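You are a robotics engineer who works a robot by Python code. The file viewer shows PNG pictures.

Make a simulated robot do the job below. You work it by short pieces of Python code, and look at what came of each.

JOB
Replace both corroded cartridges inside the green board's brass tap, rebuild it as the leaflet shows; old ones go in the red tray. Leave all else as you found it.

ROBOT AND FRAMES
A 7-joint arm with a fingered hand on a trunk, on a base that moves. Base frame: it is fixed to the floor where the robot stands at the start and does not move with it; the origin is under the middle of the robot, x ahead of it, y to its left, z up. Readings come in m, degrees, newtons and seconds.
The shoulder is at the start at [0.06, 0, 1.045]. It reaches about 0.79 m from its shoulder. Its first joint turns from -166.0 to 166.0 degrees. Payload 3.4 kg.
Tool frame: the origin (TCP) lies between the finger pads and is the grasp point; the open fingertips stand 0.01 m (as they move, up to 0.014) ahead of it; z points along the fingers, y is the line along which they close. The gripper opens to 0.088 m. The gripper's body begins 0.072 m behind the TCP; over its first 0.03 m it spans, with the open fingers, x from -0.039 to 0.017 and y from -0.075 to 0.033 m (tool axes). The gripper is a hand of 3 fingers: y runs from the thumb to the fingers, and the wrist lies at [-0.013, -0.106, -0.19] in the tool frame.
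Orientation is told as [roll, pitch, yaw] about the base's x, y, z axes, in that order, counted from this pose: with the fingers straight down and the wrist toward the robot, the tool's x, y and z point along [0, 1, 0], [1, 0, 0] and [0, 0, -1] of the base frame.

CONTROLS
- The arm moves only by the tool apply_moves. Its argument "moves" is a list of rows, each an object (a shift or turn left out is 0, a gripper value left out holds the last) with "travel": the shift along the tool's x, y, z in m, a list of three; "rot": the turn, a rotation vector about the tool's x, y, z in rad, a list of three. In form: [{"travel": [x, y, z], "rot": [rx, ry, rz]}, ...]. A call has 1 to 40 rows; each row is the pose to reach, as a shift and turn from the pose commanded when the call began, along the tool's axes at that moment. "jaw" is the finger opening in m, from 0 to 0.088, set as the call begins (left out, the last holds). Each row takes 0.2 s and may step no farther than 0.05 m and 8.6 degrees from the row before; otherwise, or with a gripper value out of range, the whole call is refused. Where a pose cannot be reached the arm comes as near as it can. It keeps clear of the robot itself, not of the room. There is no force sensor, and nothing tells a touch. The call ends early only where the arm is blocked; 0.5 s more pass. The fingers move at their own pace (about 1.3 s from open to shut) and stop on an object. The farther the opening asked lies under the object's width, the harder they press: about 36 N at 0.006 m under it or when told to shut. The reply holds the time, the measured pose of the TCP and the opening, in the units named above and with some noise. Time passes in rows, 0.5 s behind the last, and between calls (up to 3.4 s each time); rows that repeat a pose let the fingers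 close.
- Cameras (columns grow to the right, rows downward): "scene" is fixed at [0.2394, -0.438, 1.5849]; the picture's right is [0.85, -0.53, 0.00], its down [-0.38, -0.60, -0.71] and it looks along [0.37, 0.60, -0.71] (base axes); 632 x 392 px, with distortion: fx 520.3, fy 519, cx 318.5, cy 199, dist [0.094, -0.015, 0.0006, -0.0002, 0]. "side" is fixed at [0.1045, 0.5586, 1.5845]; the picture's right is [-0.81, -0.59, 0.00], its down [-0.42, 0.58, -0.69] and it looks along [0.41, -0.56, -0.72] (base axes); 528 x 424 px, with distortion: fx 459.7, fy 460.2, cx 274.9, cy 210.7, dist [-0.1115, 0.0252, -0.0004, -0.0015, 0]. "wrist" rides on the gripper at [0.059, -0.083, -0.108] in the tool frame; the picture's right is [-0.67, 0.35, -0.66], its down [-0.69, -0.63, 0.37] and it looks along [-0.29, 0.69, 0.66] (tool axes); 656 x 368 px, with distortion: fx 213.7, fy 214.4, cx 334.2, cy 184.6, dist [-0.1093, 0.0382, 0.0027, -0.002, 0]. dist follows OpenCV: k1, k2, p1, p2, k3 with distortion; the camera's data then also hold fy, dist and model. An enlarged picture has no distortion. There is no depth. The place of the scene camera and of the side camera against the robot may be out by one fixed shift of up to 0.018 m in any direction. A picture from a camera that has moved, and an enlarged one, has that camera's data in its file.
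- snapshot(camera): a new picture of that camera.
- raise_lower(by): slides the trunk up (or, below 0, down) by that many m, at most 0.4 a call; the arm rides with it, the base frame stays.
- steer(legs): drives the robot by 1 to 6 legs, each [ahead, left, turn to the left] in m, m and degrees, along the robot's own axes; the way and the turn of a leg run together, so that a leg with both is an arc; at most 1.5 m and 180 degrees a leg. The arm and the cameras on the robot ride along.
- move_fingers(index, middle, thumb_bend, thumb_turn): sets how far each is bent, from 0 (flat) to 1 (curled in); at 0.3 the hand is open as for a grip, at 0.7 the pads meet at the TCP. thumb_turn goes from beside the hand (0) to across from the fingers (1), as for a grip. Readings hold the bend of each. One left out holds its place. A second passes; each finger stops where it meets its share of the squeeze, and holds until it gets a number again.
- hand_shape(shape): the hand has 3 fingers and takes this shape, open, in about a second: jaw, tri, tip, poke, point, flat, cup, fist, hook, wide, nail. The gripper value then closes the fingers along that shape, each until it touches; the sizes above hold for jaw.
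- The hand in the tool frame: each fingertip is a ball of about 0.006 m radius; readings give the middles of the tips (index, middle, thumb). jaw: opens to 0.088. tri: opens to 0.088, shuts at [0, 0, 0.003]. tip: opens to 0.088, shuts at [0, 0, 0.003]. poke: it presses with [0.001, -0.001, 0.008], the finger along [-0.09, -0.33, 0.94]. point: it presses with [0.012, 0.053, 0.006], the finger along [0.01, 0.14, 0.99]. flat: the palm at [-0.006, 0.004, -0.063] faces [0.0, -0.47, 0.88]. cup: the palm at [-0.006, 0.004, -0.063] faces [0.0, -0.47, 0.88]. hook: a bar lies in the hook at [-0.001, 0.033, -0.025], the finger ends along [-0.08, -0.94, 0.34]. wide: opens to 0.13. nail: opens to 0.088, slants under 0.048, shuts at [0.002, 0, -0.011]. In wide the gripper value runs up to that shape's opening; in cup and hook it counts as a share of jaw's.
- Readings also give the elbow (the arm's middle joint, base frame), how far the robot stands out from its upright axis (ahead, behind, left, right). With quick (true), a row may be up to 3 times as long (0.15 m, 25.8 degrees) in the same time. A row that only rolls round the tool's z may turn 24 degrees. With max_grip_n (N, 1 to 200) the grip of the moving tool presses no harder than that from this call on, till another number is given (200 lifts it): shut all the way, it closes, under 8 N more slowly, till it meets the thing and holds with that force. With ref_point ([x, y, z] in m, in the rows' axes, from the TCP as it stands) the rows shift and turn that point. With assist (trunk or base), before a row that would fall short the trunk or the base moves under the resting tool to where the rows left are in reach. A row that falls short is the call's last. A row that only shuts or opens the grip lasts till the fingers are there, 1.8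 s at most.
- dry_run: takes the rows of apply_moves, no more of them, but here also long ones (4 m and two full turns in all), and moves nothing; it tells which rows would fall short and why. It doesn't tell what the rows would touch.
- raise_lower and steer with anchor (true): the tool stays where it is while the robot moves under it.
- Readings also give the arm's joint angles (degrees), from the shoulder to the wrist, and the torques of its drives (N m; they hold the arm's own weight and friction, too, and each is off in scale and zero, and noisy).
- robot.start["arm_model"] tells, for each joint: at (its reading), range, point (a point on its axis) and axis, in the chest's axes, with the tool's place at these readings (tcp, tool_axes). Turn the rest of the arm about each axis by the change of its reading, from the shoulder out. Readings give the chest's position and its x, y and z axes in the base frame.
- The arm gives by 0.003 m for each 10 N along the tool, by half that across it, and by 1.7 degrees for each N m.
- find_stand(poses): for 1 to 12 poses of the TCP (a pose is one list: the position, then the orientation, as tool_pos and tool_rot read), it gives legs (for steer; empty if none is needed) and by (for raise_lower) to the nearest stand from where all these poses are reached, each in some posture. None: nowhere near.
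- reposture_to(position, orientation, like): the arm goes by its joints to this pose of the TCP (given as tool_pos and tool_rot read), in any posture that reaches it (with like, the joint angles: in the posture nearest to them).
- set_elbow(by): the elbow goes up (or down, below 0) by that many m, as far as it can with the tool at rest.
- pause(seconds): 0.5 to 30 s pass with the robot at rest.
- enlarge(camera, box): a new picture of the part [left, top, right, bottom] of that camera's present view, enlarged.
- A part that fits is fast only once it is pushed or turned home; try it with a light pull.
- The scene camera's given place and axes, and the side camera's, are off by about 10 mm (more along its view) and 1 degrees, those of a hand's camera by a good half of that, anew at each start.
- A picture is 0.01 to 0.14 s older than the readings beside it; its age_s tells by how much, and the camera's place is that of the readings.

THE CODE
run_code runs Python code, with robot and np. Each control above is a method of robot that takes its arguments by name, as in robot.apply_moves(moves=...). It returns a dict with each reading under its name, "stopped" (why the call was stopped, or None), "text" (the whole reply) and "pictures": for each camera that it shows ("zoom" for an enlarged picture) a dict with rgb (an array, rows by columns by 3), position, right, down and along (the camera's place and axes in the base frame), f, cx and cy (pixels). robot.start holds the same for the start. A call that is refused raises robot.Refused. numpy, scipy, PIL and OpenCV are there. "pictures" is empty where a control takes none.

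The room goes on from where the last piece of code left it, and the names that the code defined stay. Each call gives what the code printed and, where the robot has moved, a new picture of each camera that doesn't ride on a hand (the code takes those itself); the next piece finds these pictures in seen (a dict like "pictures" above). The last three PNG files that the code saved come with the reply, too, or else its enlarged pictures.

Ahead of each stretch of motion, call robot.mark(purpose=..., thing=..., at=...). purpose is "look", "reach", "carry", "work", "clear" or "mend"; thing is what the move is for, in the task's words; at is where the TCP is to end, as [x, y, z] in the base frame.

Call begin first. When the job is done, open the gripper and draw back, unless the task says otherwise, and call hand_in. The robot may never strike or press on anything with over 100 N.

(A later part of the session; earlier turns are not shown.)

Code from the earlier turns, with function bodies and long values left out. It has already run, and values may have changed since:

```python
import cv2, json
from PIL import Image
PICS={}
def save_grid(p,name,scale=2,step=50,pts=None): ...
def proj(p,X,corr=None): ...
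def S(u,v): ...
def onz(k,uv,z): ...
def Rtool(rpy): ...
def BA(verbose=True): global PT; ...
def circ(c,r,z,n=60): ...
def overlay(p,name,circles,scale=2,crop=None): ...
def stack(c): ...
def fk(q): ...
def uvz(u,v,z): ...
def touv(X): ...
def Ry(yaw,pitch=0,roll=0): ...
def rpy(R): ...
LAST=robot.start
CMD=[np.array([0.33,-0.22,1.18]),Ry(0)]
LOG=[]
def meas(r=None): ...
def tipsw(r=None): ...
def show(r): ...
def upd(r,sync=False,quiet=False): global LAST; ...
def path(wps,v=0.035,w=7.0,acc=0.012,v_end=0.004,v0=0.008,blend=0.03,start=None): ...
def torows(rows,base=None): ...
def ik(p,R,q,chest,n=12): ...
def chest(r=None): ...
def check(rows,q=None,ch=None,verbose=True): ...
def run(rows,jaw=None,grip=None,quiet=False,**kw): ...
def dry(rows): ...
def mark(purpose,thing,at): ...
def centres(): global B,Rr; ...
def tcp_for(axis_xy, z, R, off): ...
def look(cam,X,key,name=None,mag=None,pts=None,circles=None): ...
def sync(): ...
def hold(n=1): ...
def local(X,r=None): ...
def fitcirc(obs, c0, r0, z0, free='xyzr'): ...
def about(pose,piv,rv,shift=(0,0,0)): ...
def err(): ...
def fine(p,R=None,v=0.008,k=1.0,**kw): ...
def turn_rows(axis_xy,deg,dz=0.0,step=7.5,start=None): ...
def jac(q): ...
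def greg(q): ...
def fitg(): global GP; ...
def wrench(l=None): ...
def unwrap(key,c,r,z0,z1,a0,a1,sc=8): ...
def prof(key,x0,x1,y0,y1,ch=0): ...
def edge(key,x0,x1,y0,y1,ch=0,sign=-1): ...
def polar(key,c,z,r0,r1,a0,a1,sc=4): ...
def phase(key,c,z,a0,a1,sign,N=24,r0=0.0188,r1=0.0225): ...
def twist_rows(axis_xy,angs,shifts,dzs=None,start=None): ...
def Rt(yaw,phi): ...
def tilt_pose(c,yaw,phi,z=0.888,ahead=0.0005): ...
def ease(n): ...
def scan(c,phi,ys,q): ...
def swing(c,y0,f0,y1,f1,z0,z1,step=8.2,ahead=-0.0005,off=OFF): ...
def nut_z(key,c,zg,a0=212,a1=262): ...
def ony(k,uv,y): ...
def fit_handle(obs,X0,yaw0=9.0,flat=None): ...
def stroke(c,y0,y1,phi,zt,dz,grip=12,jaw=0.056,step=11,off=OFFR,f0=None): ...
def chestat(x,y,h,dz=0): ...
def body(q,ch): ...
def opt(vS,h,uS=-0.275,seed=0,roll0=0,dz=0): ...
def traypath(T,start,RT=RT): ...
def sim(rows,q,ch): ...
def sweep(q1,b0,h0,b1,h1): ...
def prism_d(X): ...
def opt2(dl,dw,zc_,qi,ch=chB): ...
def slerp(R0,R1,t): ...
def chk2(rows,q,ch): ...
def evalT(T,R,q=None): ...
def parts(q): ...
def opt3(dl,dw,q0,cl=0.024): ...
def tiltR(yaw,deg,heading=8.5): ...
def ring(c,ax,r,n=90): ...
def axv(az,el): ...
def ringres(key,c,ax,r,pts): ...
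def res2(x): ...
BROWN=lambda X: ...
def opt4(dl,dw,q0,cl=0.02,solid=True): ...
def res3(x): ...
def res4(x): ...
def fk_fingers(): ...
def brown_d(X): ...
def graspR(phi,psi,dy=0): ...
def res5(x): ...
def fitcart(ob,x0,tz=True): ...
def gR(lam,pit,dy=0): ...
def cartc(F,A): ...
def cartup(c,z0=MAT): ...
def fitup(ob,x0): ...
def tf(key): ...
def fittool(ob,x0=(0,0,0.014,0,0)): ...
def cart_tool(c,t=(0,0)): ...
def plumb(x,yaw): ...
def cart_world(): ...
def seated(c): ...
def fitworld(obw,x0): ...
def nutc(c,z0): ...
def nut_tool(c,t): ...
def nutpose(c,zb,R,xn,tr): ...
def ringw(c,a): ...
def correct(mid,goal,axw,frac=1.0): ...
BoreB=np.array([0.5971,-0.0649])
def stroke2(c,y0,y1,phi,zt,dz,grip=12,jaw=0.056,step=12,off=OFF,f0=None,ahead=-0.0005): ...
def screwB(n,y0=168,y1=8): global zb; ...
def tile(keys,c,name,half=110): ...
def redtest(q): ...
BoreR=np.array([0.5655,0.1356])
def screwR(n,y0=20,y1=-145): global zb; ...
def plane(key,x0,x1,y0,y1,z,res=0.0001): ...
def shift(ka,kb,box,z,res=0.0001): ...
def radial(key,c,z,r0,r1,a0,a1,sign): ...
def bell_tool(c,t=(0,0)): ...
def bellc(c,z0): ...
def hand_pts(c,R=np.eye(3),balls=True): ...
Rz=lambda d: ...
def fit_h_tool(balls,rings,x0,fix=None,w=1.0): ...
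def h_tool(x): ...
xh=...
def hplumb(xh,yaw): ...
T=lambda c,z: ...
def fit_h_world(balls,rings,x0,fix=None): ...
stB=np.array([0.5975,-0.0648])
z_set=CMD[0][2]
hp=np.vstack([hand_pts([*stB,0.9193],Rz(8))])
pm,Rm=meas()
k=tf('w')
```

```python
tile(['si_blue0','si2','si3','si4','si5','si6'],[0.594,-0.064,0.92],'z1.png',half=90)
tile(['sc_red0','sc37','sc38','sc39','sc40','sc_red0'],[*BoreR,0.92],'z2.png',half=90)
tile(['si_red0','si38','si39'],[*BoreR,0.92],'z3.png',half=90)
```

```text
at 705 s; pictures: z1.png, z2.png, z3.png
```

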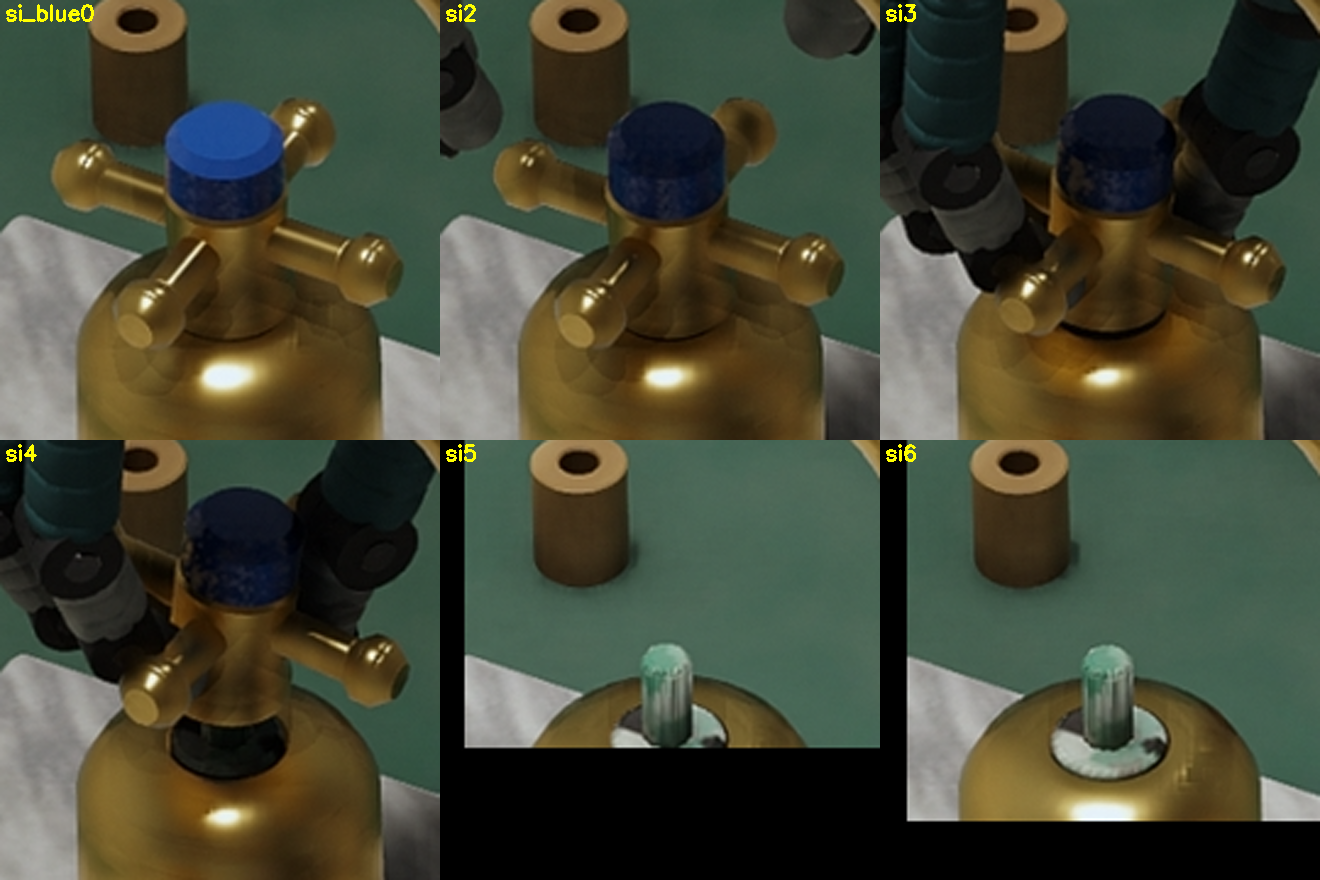

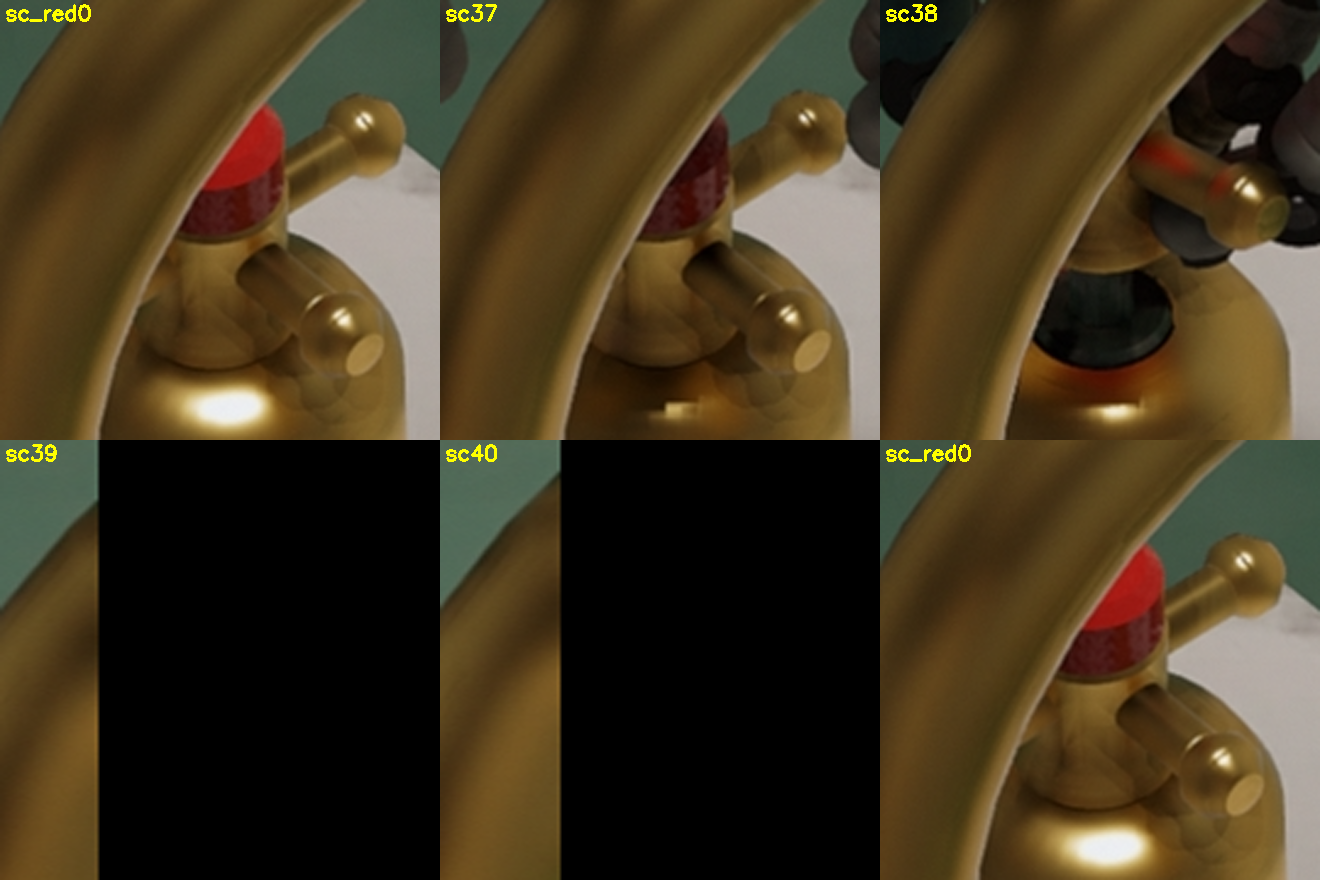

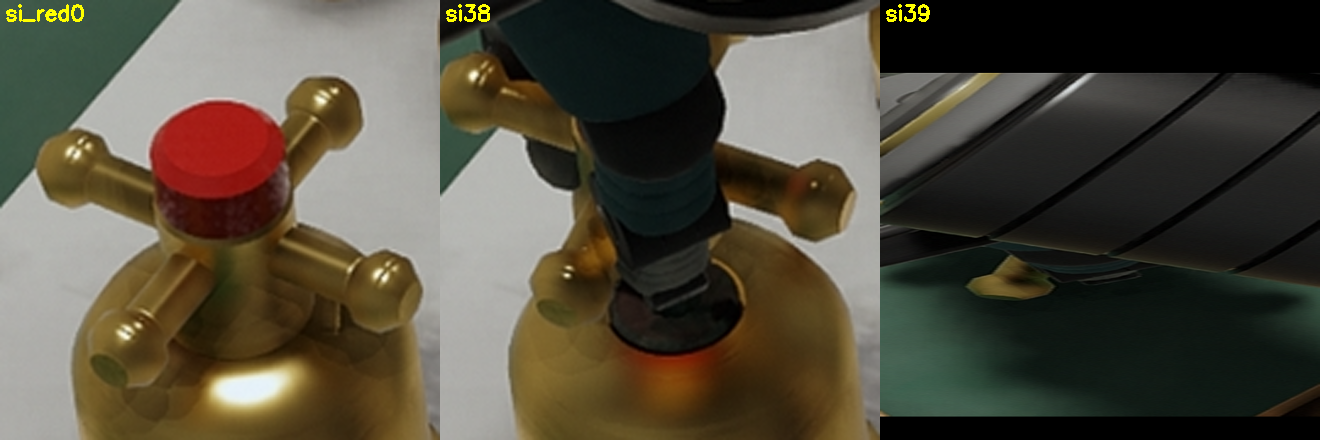

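```python
for nm,cam,box in [('z1.png','side',[52,120,172,216]),('z2.png','side',[100,35,220,131])]:
    p=robot.enlarge(camera=cam,box=box)['pictures']['zoom']; Image.fromarray(cv2.resize(p['rgb'],None,fx=2,fy=2,interpolation=cv2.INTER_CUBIC)).save(nm)
p=robot.enlarge(camera='scene',box=[360,60,470,140])['pictures']['zoom']; Image.fromarray(cv2.resize(p['rgb'],None,fx=2,fy=2,interpolation=cv2.INTER_CUBIC)).save('z3.png')
```

```text
at 705 s; pictures: z1.png, z2.png, z3.png
```

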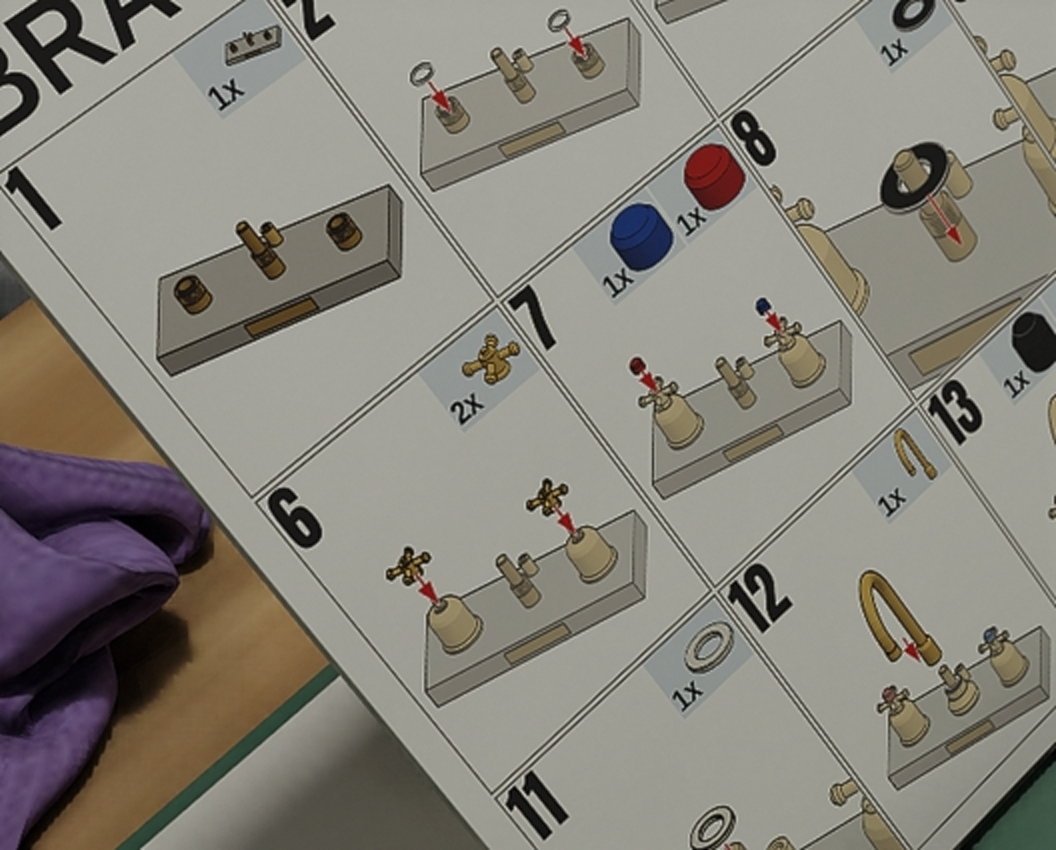

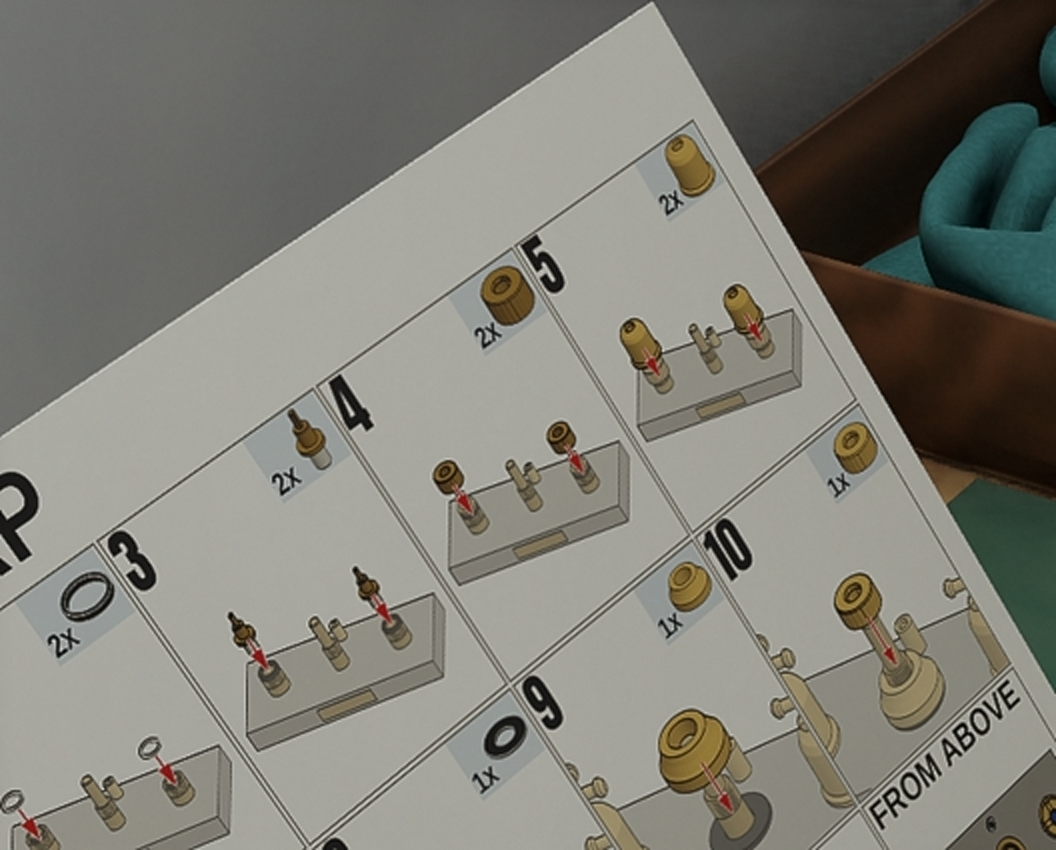

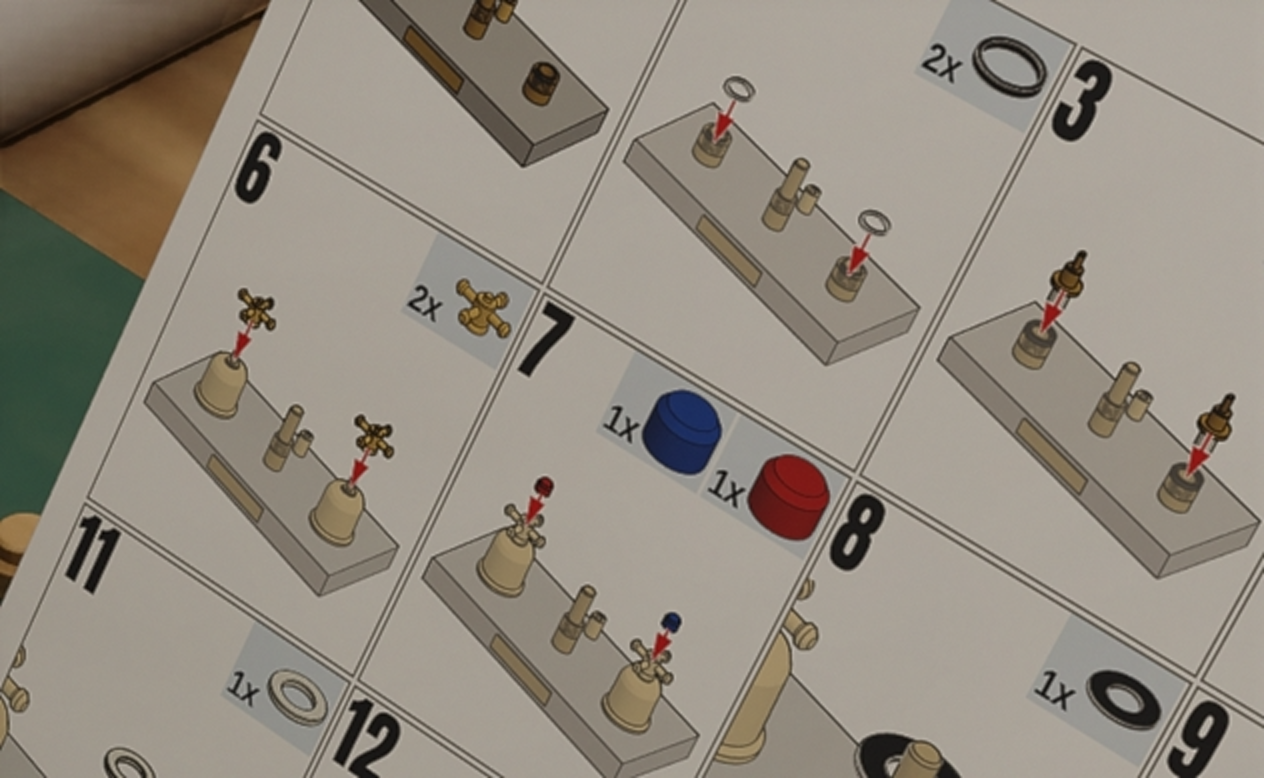

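```python
p=CMD[0]+[0.0004,-0.0006,0.0165]
mark('work','blue cross handle',p)
r=run(path([(p,CMD[1])],v=0.005,v0=0.003,v_end=0.002)); print(wrench())
hp=np.vstack([hand_pts([*stB,0.9375],Rz(8))])
look('side',[*BoreB,0.93],'sd','z2.png',pts=hp)
look('scene',[*BoreB,0.93],'sc','z3.png',pts=hp)
pm,Rm=meas(); look('wrist',pm+Rm@[0,0,0.02],'w',mag=3); k=tf('w'); save_grid(PICS[k],'z1.png',pts=proj(PICS[k],h_tool(xh)))
```

```text
t 706.4 stop None pos [ 0.5959 -0.0645  0.9544] rot [4.7, -0.4, 56.6] err mm [-1.6 -0.5  1.5] w 0.0109
  tips [[0.0035, 0.0127, 0.0032], [-0.0096, 0.0119, 0.0034], [-0.0006, -0.0127, 0.0029]] q [75.5, 34.8, 63.1, 102.9, 8.2, 53.7, -78.2] tq [0.07, -7.79, 3.4, -4.58, 0.41, 0.05, 0.07] elbow [0.2694, -0.1472, 1.25]
[ 1.14 -0.49  1.95 -0.05  0.42  0.17]
at 706 s; pictures: scene, side, z2.png, z3.png, z1.png
```

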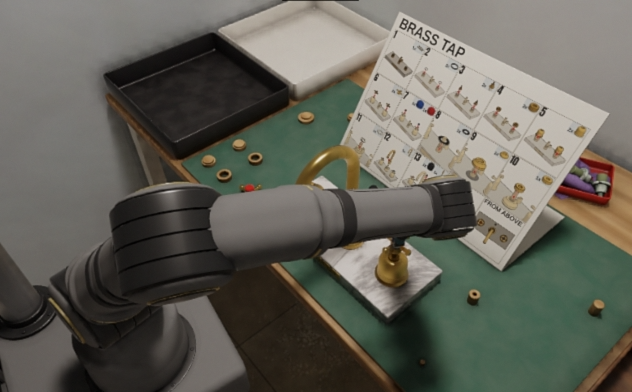

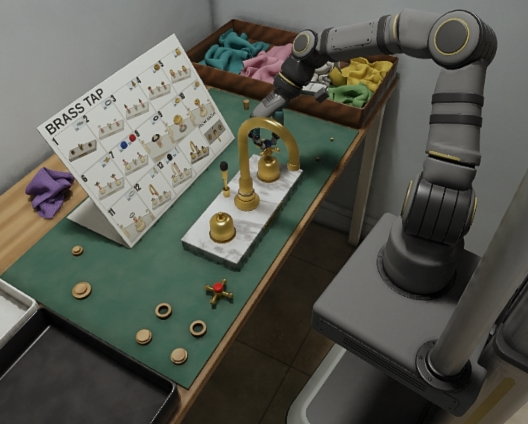

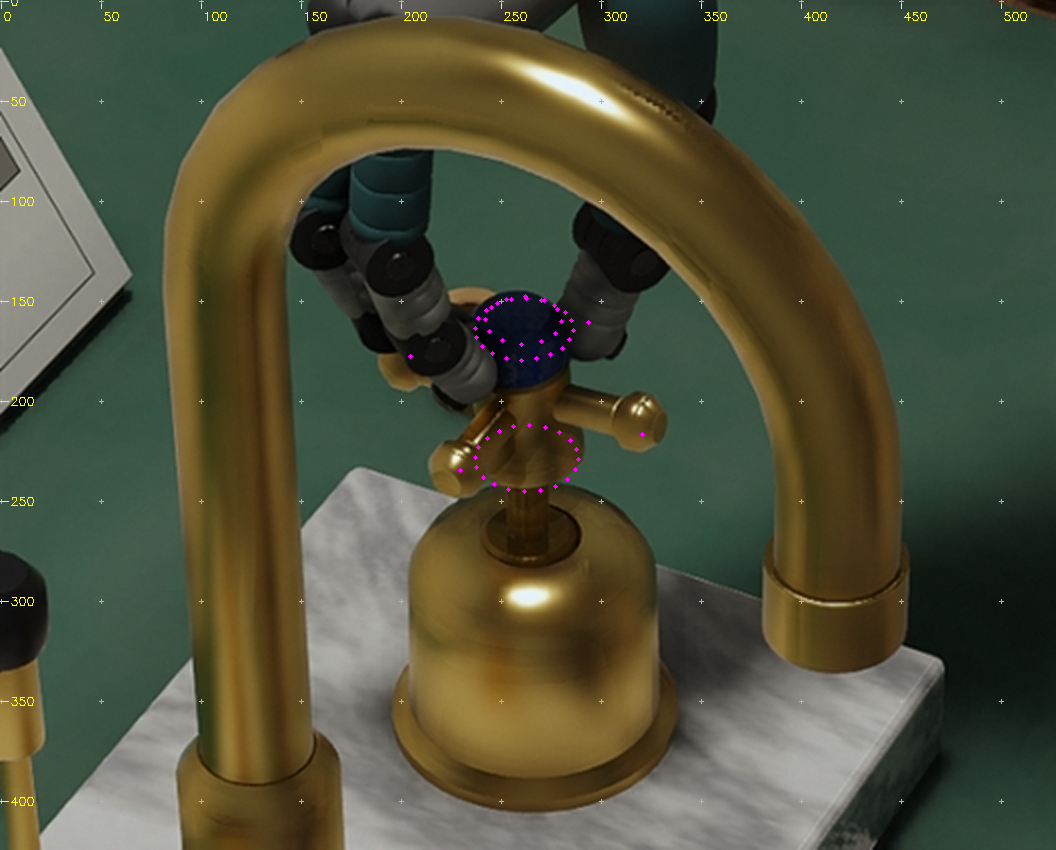

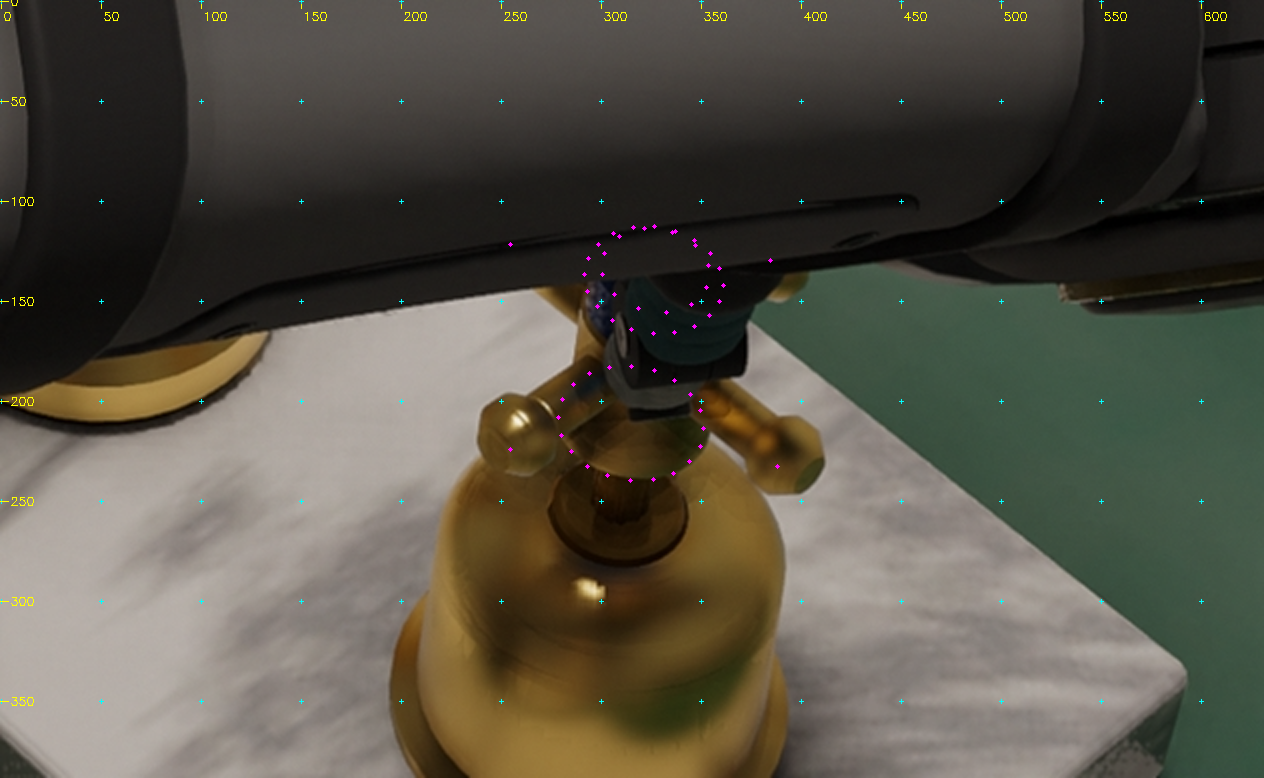

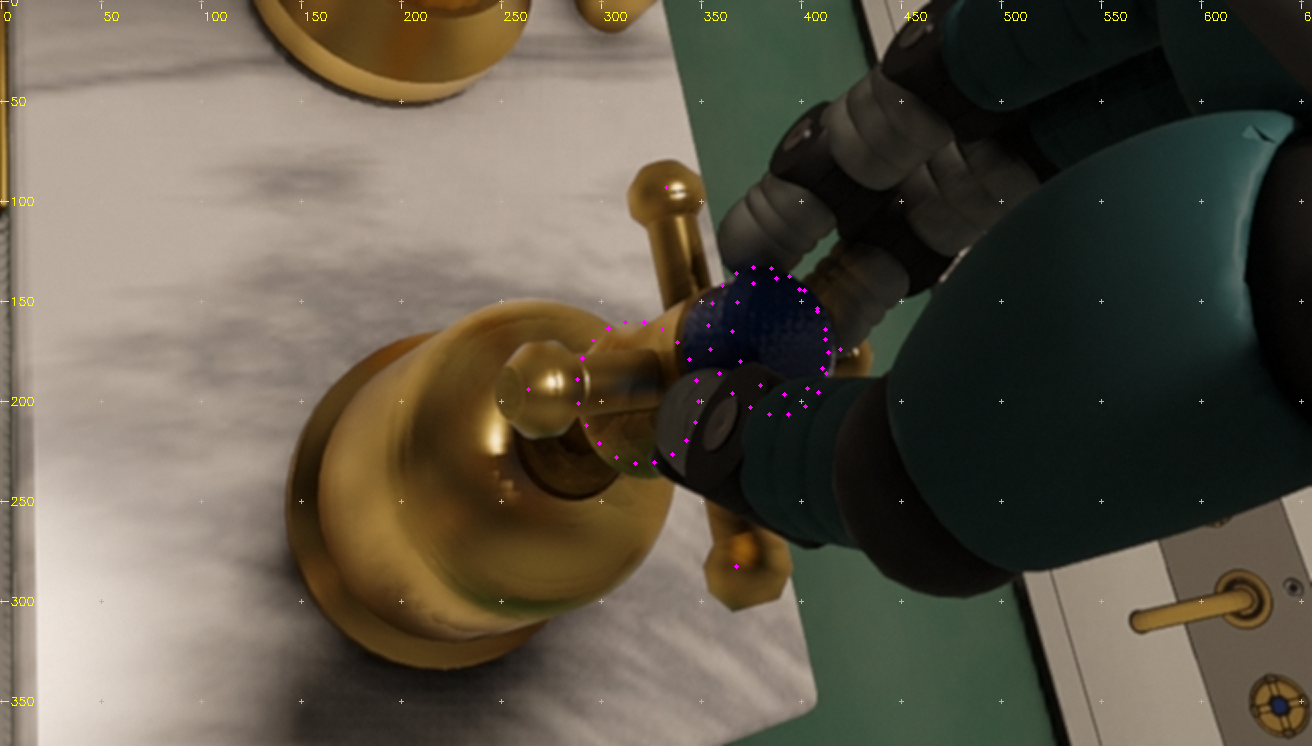

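```python
X=np.r_[stB,0.935]
look('scene',X,'sc','z1.png')
look('side',X,'sd','z2.png')
print(meas(), wrench())
```

```text
(array([ 0.5959, -0.0645,  0.9544]), array([[-0.8324,  0.5505, -0.0646],
       [ 0.5482,  0.8348,  0.0509],
       [ 0.0819,  0.007 , -0.9966]])) [ 1.14 -0.49  1.95 -0.05  0.42  0.17]
at 706 s; pictures: z1.png, z2.png
```

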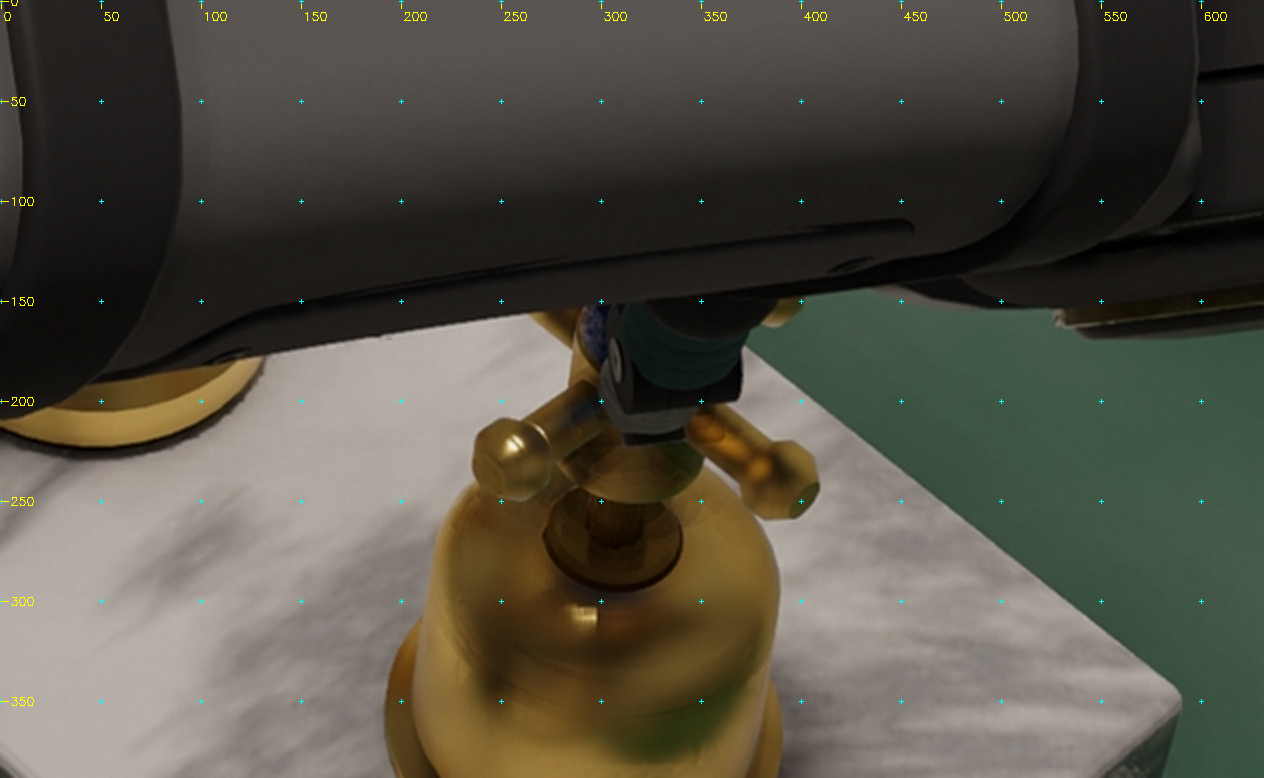

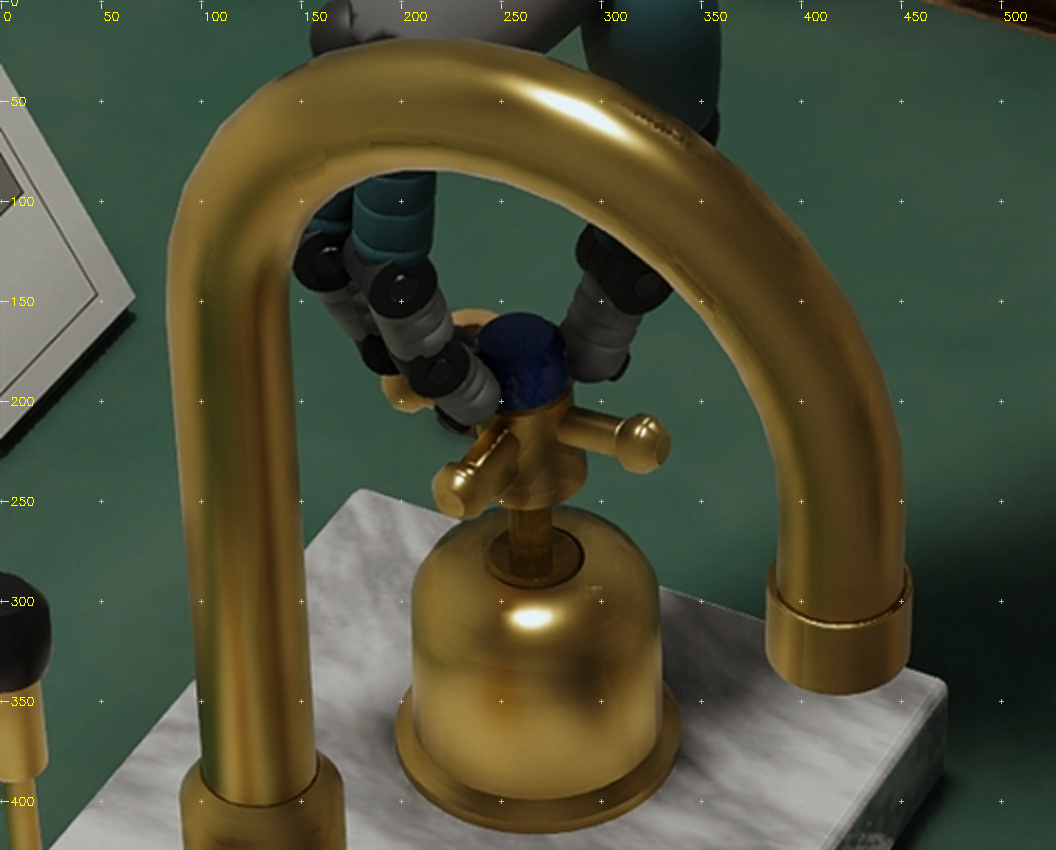

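```python
xw,aw,pts=fit_h_world([('sc',2,(512,459)),('sc',3,(780,479)),('sd',2,(641,443)),('sd',1,(461,489))],
  [('sc',0.015,0.0099,[(562,470),(592,493),(630,502),(675,492),(702,462)]),('sd',0.015,0.0099,[(500,503),(530,510),(565,500),(586,470)]),('sd',-0.0075,0.009,[(500,407),(525,411),(555,400)])],[0.5975,-0.0648,0.938,0,0,9])
stem=ring(np.r_[stB,0.9203],np.array([0,0,1.]),0.0038,12)
save_grid(PICS['sc'],'z1.png',pts=proj(PICS['sc'],np.vstack([pts,stem])))
save_grid(PICS['sd'],'z2.png',pts=proj(PICS['sd'],np.vstack([pts,stem])))
p=look('wrist',meas()[0]+meas()[1]@np.array([0,0,0.02]),'w','z3.png')
```

```text
world: middle [ 0.5982 -0.0647  0.9385] down axis [-3.8 -2.3] arms 8.5 rms 1.0 bottom [ 0.5972 -0.0653  0.9235]
at 706 s; pictures: z1.png, z2.png, z3.png
```

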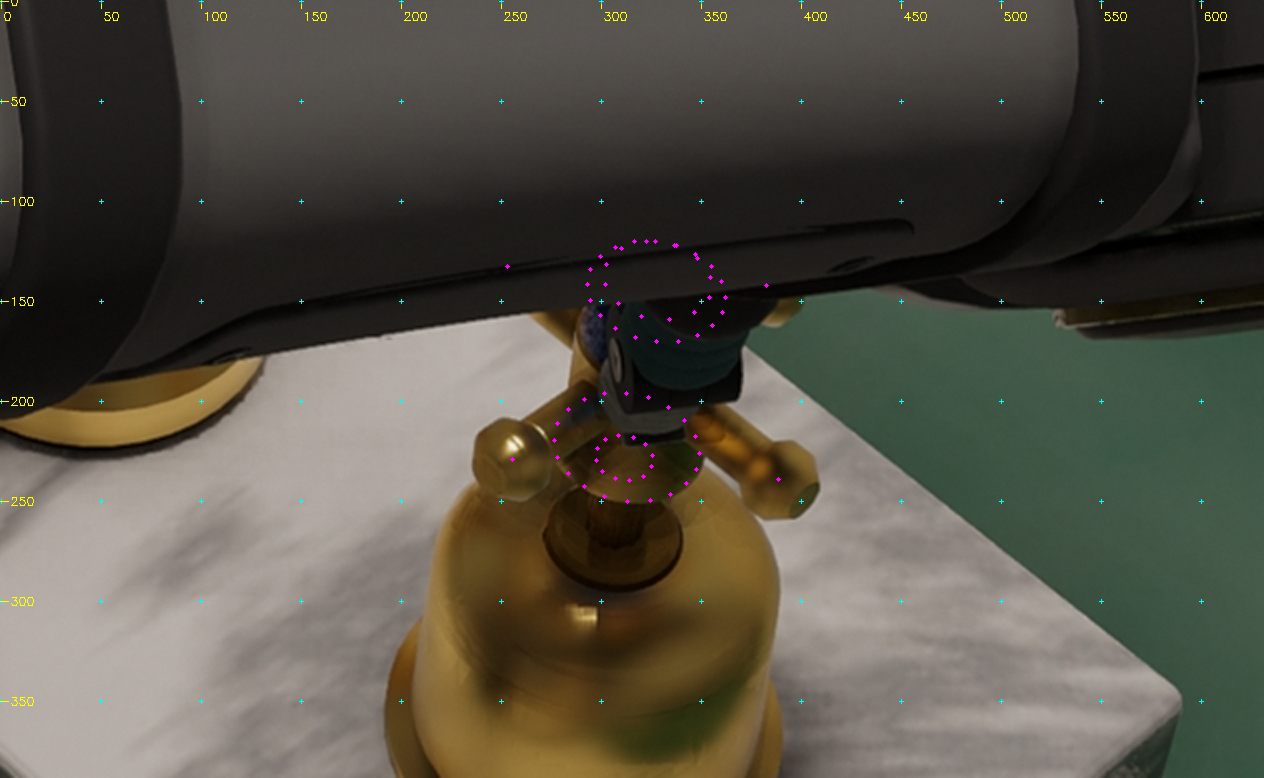

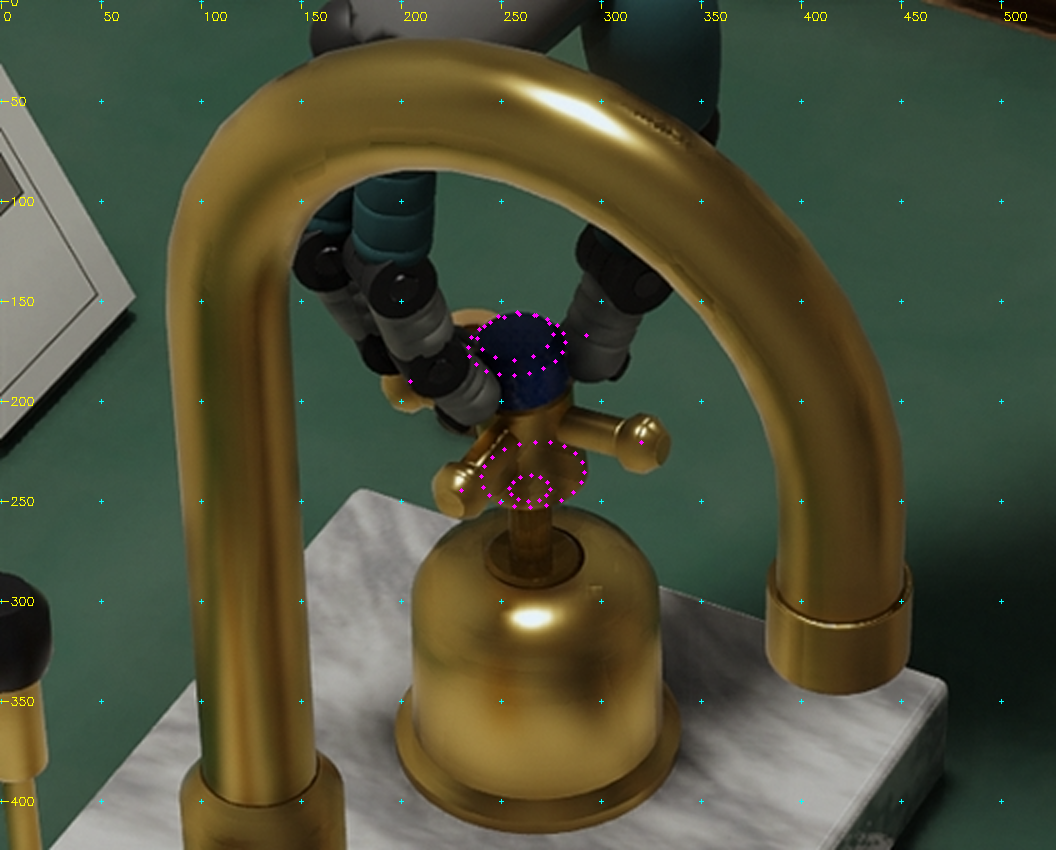

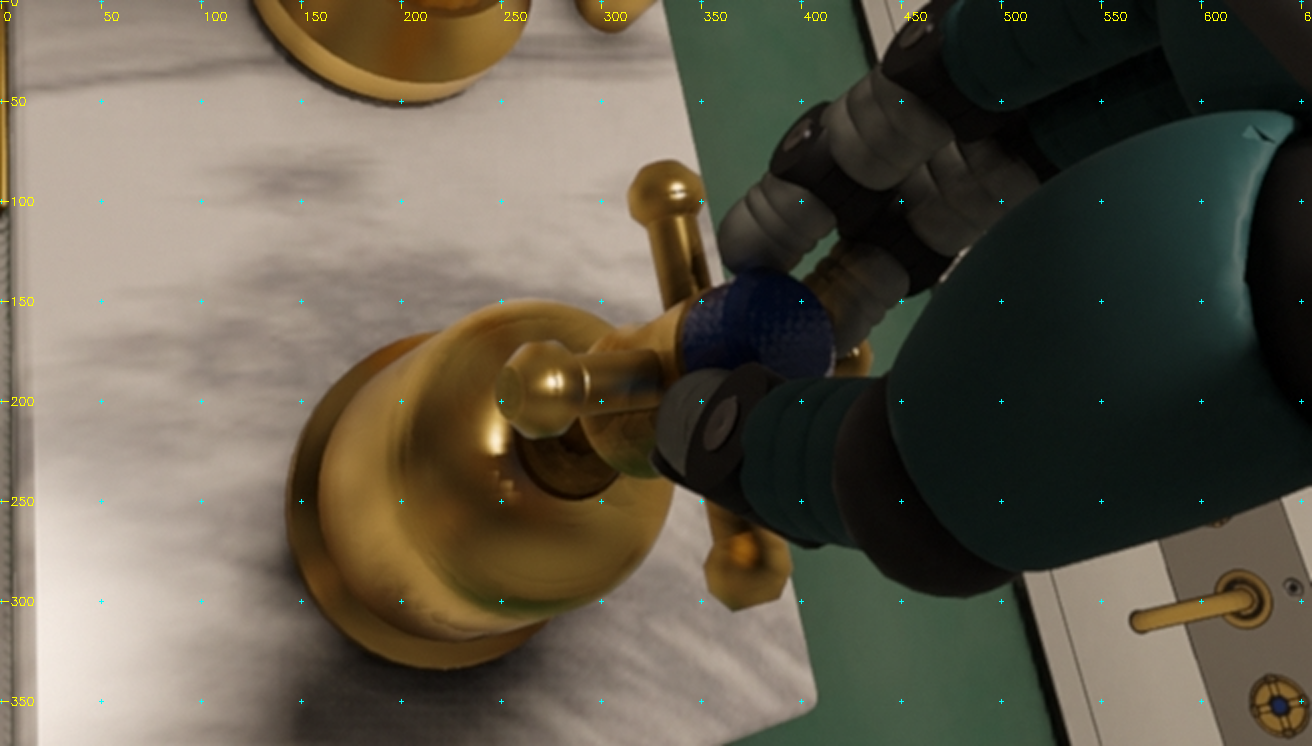

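```python
print(LOG[0].keys())
for i,l in enumerate(LOG[:45]):
    try: print(i,l.get('time'),np.round(l['tool_pos'],4),np.round(l['tool_rot']),l.get('opening'),wrench(l)[:3], l['stopped'])
    except Exception as e: print(i,e)
print('...')
for i,l in list(enumerate(LOG))[-14:]:
    print(i,l.get('time'),np.round(l['tool_pos'],4),np.round(l['tool_rot']),l.get('opening'),wrench(l)[:3], l['stopped'])
```

```text
dict_keys(['stopped', 'text', 'time_s', 'tool_pos', 'tool_rot', 'grip_width', 'shape', 'bend', 'fingertips', 'joint angles', 'joint torques', 'elbow', 'trunk travel left (down, up)', 'robot x, y, heading', 'stands out', 'chest position', 'chest axes'])
0 None [ 0.469  -0.2199  1.1801] [0. 0. 0.] None [-0.24  0.68 -0.84] None
1 None [ 0.5959 -0.0614  0.9556] [ 0.  0. 53.] None [-0.61  0.05  0.73] None
2 None [ 0.5932 -0.0637  0.9191] [-0.  0. 53.] None [-0.31 -0.65 -0.28] None
3 None [ 0.5932 -0.0632  0.9174] [ 0. -0. 54.] None [ 4.14 -0.02  6.1 ] None
4 None [ 0.5925 -0.0642  0.9263] [ 0. -0. 54.] None [1.72 0.46 3.81] None
5 None [ 0.6452 -0.2657  0.8596] [ 0. -0. 54.] None [ 0.63 -0.58  0.86] None
6 None [ 0.6453 -0.2662  0.8423] [-4.  4. 54.] None [-1.15  1.14  1.8 ] None
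7 None [ 0.645  -0.2664  0.8428] [-4.  4. 54.] None [-0.47  0.7  -1.28] None
8 None [ 0.5956 -0.0643  0.8955] [-0. -0. 25.] None [-1.33  1.09  1.36] None
9 None [ 0.5919 -0.0642  0.8812] [-0. -0. 25.] None [ 0.78 -0.39 -0.95] None
10 None [ 0.5917 -0.0643  0.8811] [-0. -0. 25.] None [ 0.85 -0.15  0.55] None
11 None [ 0.5928 -0.0642  0.8876] [-0. -0. 25.] None [-0.2  -0.4   5.42] None
12 None [ 0.7361 -0.228   0.8641] [ 0.  0. 15.] None [-0.37  0.2   1.82] None
13 None [ 0.736  -0.2278  0.855 ] [ 0.  0. 15.] None [ 0.91 -0.75 -0.96] None
14 None [ 0.7344 -0.2286  0.852 ] [ 0.  0. 16.] None [-0.14  0.07  0.87] None
15 None [ 0.5931 -0.0641  0.8999] [ 0.  0. 20.] None [ 0.6  -0.32 -0.89] None
16 None [ 0.5935 -0.0644  0.887 ] [ 0.  0. 20.] None [ 1.08 -0.47 -0.68] None
17 None [ 0.5939 -0.0644  0.8868] [ 0. -0. 20.] None [-3.62  1.03  0.48] None
18 None [ 0.5858 -0.0609  0.8876] [ 0. -0. 80.] None [18.55 -8.49  5.36] None
19 None [ 0.5923 -0.0645  0.8882] [-0.  0. 80.] None [-0.68  0.42  1.29] None
20 None [ 0.5962 -0.0642  0.8884] [-0.  0. 80.] None [-1.88 -0.12  0.41] None
21 None [ 0.5947 -0.0647  0.8903] [ 0.  0. 80.] None [ 2.69 -1.46 11.45] None
22 None [ 0.5966 -0.065   0.8926] [-0.  0. 80.] None [-3.34  0.66  9.11] None
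23 None [ 0.5985 -0.0647  0.8917] [-0. -0. 80.] None [-2.96 -0.15 -2.71] None
24 None [ 0.5948 -0.064   0.8923] [ 0. -0. 90.] None [ 7.19 -1.55 -2.15] None
25 None [ 0.5959 -0.0646  0.8919] [-0. -0. 95.] None [ 6.4  -2.26 -1.24] None
26 None [ 0.5961 -0.0663  0.8911] [-0.  0. 95.] None [-0.69  0.21  1.19] None
27 None [ 0.5947 -0.064   0.8758] [-0.  0. 95.] None [-0.1   0.17 -0.53] None
28 None [ 0.5933 -0.0663  0.8731] [ 0.  0. 95.] None [5.97 1.27 8.25] None
29 None [ 0.5935 -0.0661  0.8719] [ 0.  0. 95.] None [ 3.61  0.95 22.06] None
30 None [ 0.593  -0.0658  0.8729] [ 0.  0. 95.] None [ 4.6   1.38 27.49] None
31 None [ 0.5935 -0.0646  0.872 ] [ 0.  0. 95.] None [ 4.32  1.14 10.25] None
32 None [ 0.5937 -0.0644  0.8748] [-0.  0. 95.] None [ 0.47 -0.18  0.18] None
33 None [ 0.5976 -0.0643  0.889 ] [-0.  0. 95.] None [0.58 0.09 1.91] None
34 None [ 0.5978 -0.0643  0.8891] [-0. -0. 95.] None [ 0.72 -2.76  2.46] None
35 None [ 0.5977 -0.0644  0.8895] [ -0.   0. 117.] None [-0.18 -4.35  2.51] None
36 None [ 0.5968 -0.0642  0.8901] [ -0.   0. 103.] None [ 0.77 -1.16  2.29] None
37 None [ 0.5977 -0.0634  0.8898] [  0.   0. 106.] None [ 1.71 -3.25 -0.97] None
38 None [ 0.6017 -0.0603  0.8889] [ -0.   0. 141.] None [-4.14 -6.88  2.01] None
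39 None [ 0.5997 -0.062   0.8908] [  0.   0. 141.] None [0.03 0.4  0.98] None
40 None [ 0.5952 -0.0663  0.8892] [ 55.   0. -25.] None [-1.89  1.02  1.81] None
41 None [ 0.5975 -0.0659  0.8876] [ 55.   0. -25.] None [-1.31 -0.45  0.3 ] None
42 None [ 0.5988 -0.0653  0.8875] [ 55.  -0. -24.] None [-1.71 -2.21 -1.69] None
43 None [ 0.5967 -0.0624  0.8864] [55. -0.  8.] None [-3.03 -4.1   0.32] None
44 None [ 0.5956 -0.0627  0.8886] [55.  0. 56.] None [ 2.59 -6.68  1.44] None
...
285 None [ 0.5964 -0.0641  0.8893] [ 0.  0. 50.] None [1.56 0.47 0.38] None
286 None [ 0.5978 -0.0628  0.8827] [ 0. -0. 50.] None [ 4.06 -0.41 -3.46] None
287 None [ 0.5997 -0.0687  0.941 ] [ 0.  0. 50.] None [-1.09  0.31  1.7 ] None
288 None [ 0.6438 -0.2655  0.8694] [ 0.  0. 58.] None [ 0.62 -0.32  0.05] None
289 None [ 0.6442 -0.266   0.8592] [ 0.  0. 58.] None [ 0.79 -0.09 -0.42] None
290 None [ 0.6442 -0.2659  0.8591] [ 0.  0. 58.] None [ 0.19 -0.12  0.82] None
291 None [ 0.6454 -0.2666  0.8696] [ 0.  0. 58.] None [ 1.36 -0.43  2.27] None
292 None [ 0.5967 -0.0649  0.9536] [ 3.  1. 57.] None [ 0.4  -0.25 -0.78] None
293 None [ 0.5979 -0.0636  0.9524] [ 4. -0. 57.] None [ 3.55 -1.06  0.51] None
294 None [ 0.5961 -0.0649  0.9446] [ 5. -0. 57.] None [-2.68  0.58  2.02] None
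295 None [ 0.5947 -0.0624  0.9346] [ 5. -0. 57.] None [ 0.1   0.85 -2.65] None
296 None [ 0.5963 -0.0636  0.9316] [ 4. -0. 57.] None [ -3.37  -0.57 -12.21] None
297 None [ 0.5946 -0.0616  0.9363] [ 5. -0. 57.] None [ 0.61 -0.13  1.44] None
298 None [ 0.5959 -0.0645  0.9544] [ 5. -0. 57.] None [ 1.14 -0.49  1.95] None
at 706 s; pictures: none, as the robot has not moved
```

```python
for i,l in enumerate(LOG):
    p=np.array(l['tool_pos'])
    if np.linalg.norm(p[:2]-BoreR)<0.02 and i<130 and p[2]>0.9:
        print(i,l['time_s'],np.round(p,4),np.round(l['tool_rot']),l['grip_width'],wrench(l)[:3], l['stopped'])
for i in (2,3,4,5): print(LOG[i]['time_s'],LOG[i]['grip_width'],LOG[i]['bend'],LOG[i]['fingertips'])
for i in range(290,299): print(i,LOG[i]['time_s'],LOG[i]['grip_width'],LOG[i]['bend'],LOG[i]['fingertips'])
print(LAST['text'])
print(PICS['sc_hand0']['rgb'].shape)
Image.fromarray(np.hstack([cv2.resize(PICS['si2']['rgb'],(640,514)),cv2.resize(PICS['si3']['rgb'],(640,514))])).save('z1.png')
Image.fromarray(np.hstack([cv2.resize(PICS['si4']['rgb'],(640,514)),cv2.resize(PICS['si5']['rgb'],(640,514))])).save('z2.png')
```

```text
84 182.4 [0.5658 0.1348 0.9502] [  0.  -0. -35.] 0.0464 [ 1.34  2.25 -1.36] None
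85 183.8 [0.5663 0.1385 0.9184] [  0.  -0. -35.] 0.0464 [ 1.26  2.85 -3.03] None
86 185.9 [0.5656 0.1366 0.9174] [  0.  -0. -35.] 0.0146 [2.41 0.71 5.09] None
87 187.2 [0.5656 0.1385 0.9298] [  0.  -0. -35.] 0.0138 [ 0.76  0.07 -0.46] None
5.7 0.0448 [0.49, 0.49, 0.5, 1.0] [[0.006, 0.0286, 0.0021], [-0.0083, 0.0283, 0.0029], [-0.0009, -0.029, 0.0027]]
7.7 0.0142 [0.67, 0.66, 0.62, 1.0] [[0.0042, 0.0109, 0.0018], [-0.0103, 0.012, 0.0022], [0.0009, -0.0121, 0.002]]
8.9 0.0122 [0.67, 0.66, 0.62, 1.0] [[0.0041, 0.0099, 0.0024], [-0.0087, 0.0109, 0.0034], [0.0009, -0.0121, 0.002]]
12.5 0.0123 [0.68, 0.65, 0.62, 1.0] [[0.0041, 0.0099, 0.0024], [-0.0082, 0.012, 0.0026], [-0.0019, -0.0117, 0.0014]]
290 693.7 0.0123 [0.64, 0.64, 0.62, 1.0] [[0.0049, 0.0127, 0.0036], [-0.0091, 0.0126, 0.004], [0.0006, -0.0131, 0.0025]]
291 694.9 0.0114 [0.64, 0.66, 0.65, 1.0] [[0.0049, 0.0127, 0.0036], [-0.0091, 0.0112, 0.0031], [0.0017, -0.0133, 0.0026]]
292 698.2 0.0114 [0.64, 0.66, 0.65, 1.0] [[0.0049, 0.0127, 0.0036], [-0.0091, 0.0112, 0.0031], [0.0017, -0.0133, 0.0026]]
293 699.2 0.0114 [0.64, 0.66, 0.65, 1.0] [[0.0049, 0.0127, 0.0036], [-0.0091, 0.0112, 0.0031], [0.0017, -0.0133, 0.0026]]
294 700.9 0.0114 [0.64, 0.66, 0.65, 1.0] [[0.0049, 0.0127, 0.0036], [-0.0091, 0.0112, 0.0031], [0.0017, -0.0133, 0.0026]]
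295 702.1 0.0118 [0.64, 0.66, 0.65, 1.0] [[0.0049, 0.0127, 0.0036], [-0.0091, 0.0112, 0.0031], [0.0011, -0.0145, 0.0032]]
296 703.4 0.0129 [0.64, 0.67, 0.65, 1.0] [[0.0049, 0.0127, 0.0036], [-0.0091, 0.01, 0.0036], [-0.0001, -0.0141, 0.0029]]
297 705.0 0.0116 [0.64, 0.64, 0.66, 1.0] [[0.0049, 0.0127, 0.0036], [-0.0096, 0.0119, 0.0034], [-0.0006, -0.0127, 0.0029]]
298 706.4 0.0109 [0.63, 0.64, 0.66, 1.0] [[0.0035, 0.0127, 0.0032], [-0.0096, 0.0119, 0.0034], [-0.0006, -0.0127, 0.0029]]
time_s: 706.4
tool_pos: [0.5959, -0.0645, 0.9544]
tool_rot: [4.7, -0.4, 56.6]
grip_width: 0.0109
shape: fingers
bend: [0.63, 0.64, 0.66, 1.0]
fingertips: [[0.0035, 0.0127, 0.0032], [-0.0096, 0.0119, 0.0034], [-0.0006, -0.0127, 0.0029]]
joint angles: [75.5, 34.8, 63.1, 102.9, 8.2, 53.7, -78.2]
joint torques: [0.07, -7.79, 3.4, -4.58, 0.41, 0.05, 0.07]
elbow: [0.2694, -0.1472, 1.25]
joints allow a turn about the tool's z of: [60.0, -120.0]
trunk travel left (down, up): [-0.518, 0.072]
robot x, y, heading: [0.1384, -0.0032, 0.1]
stands out: [0.498, 0.264, 0.242, 0.24]
chest position: [0.1382, -0.0006, 1.0446]
chest axes: [[1.0, 0.0041, 0.0003], [-0.0041, 1.0, -0.0001], [-0.0003, 0.0001, 1.0]]
(389, 632, 3)
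at 706 s; pictures: z1.png, z2.png
```

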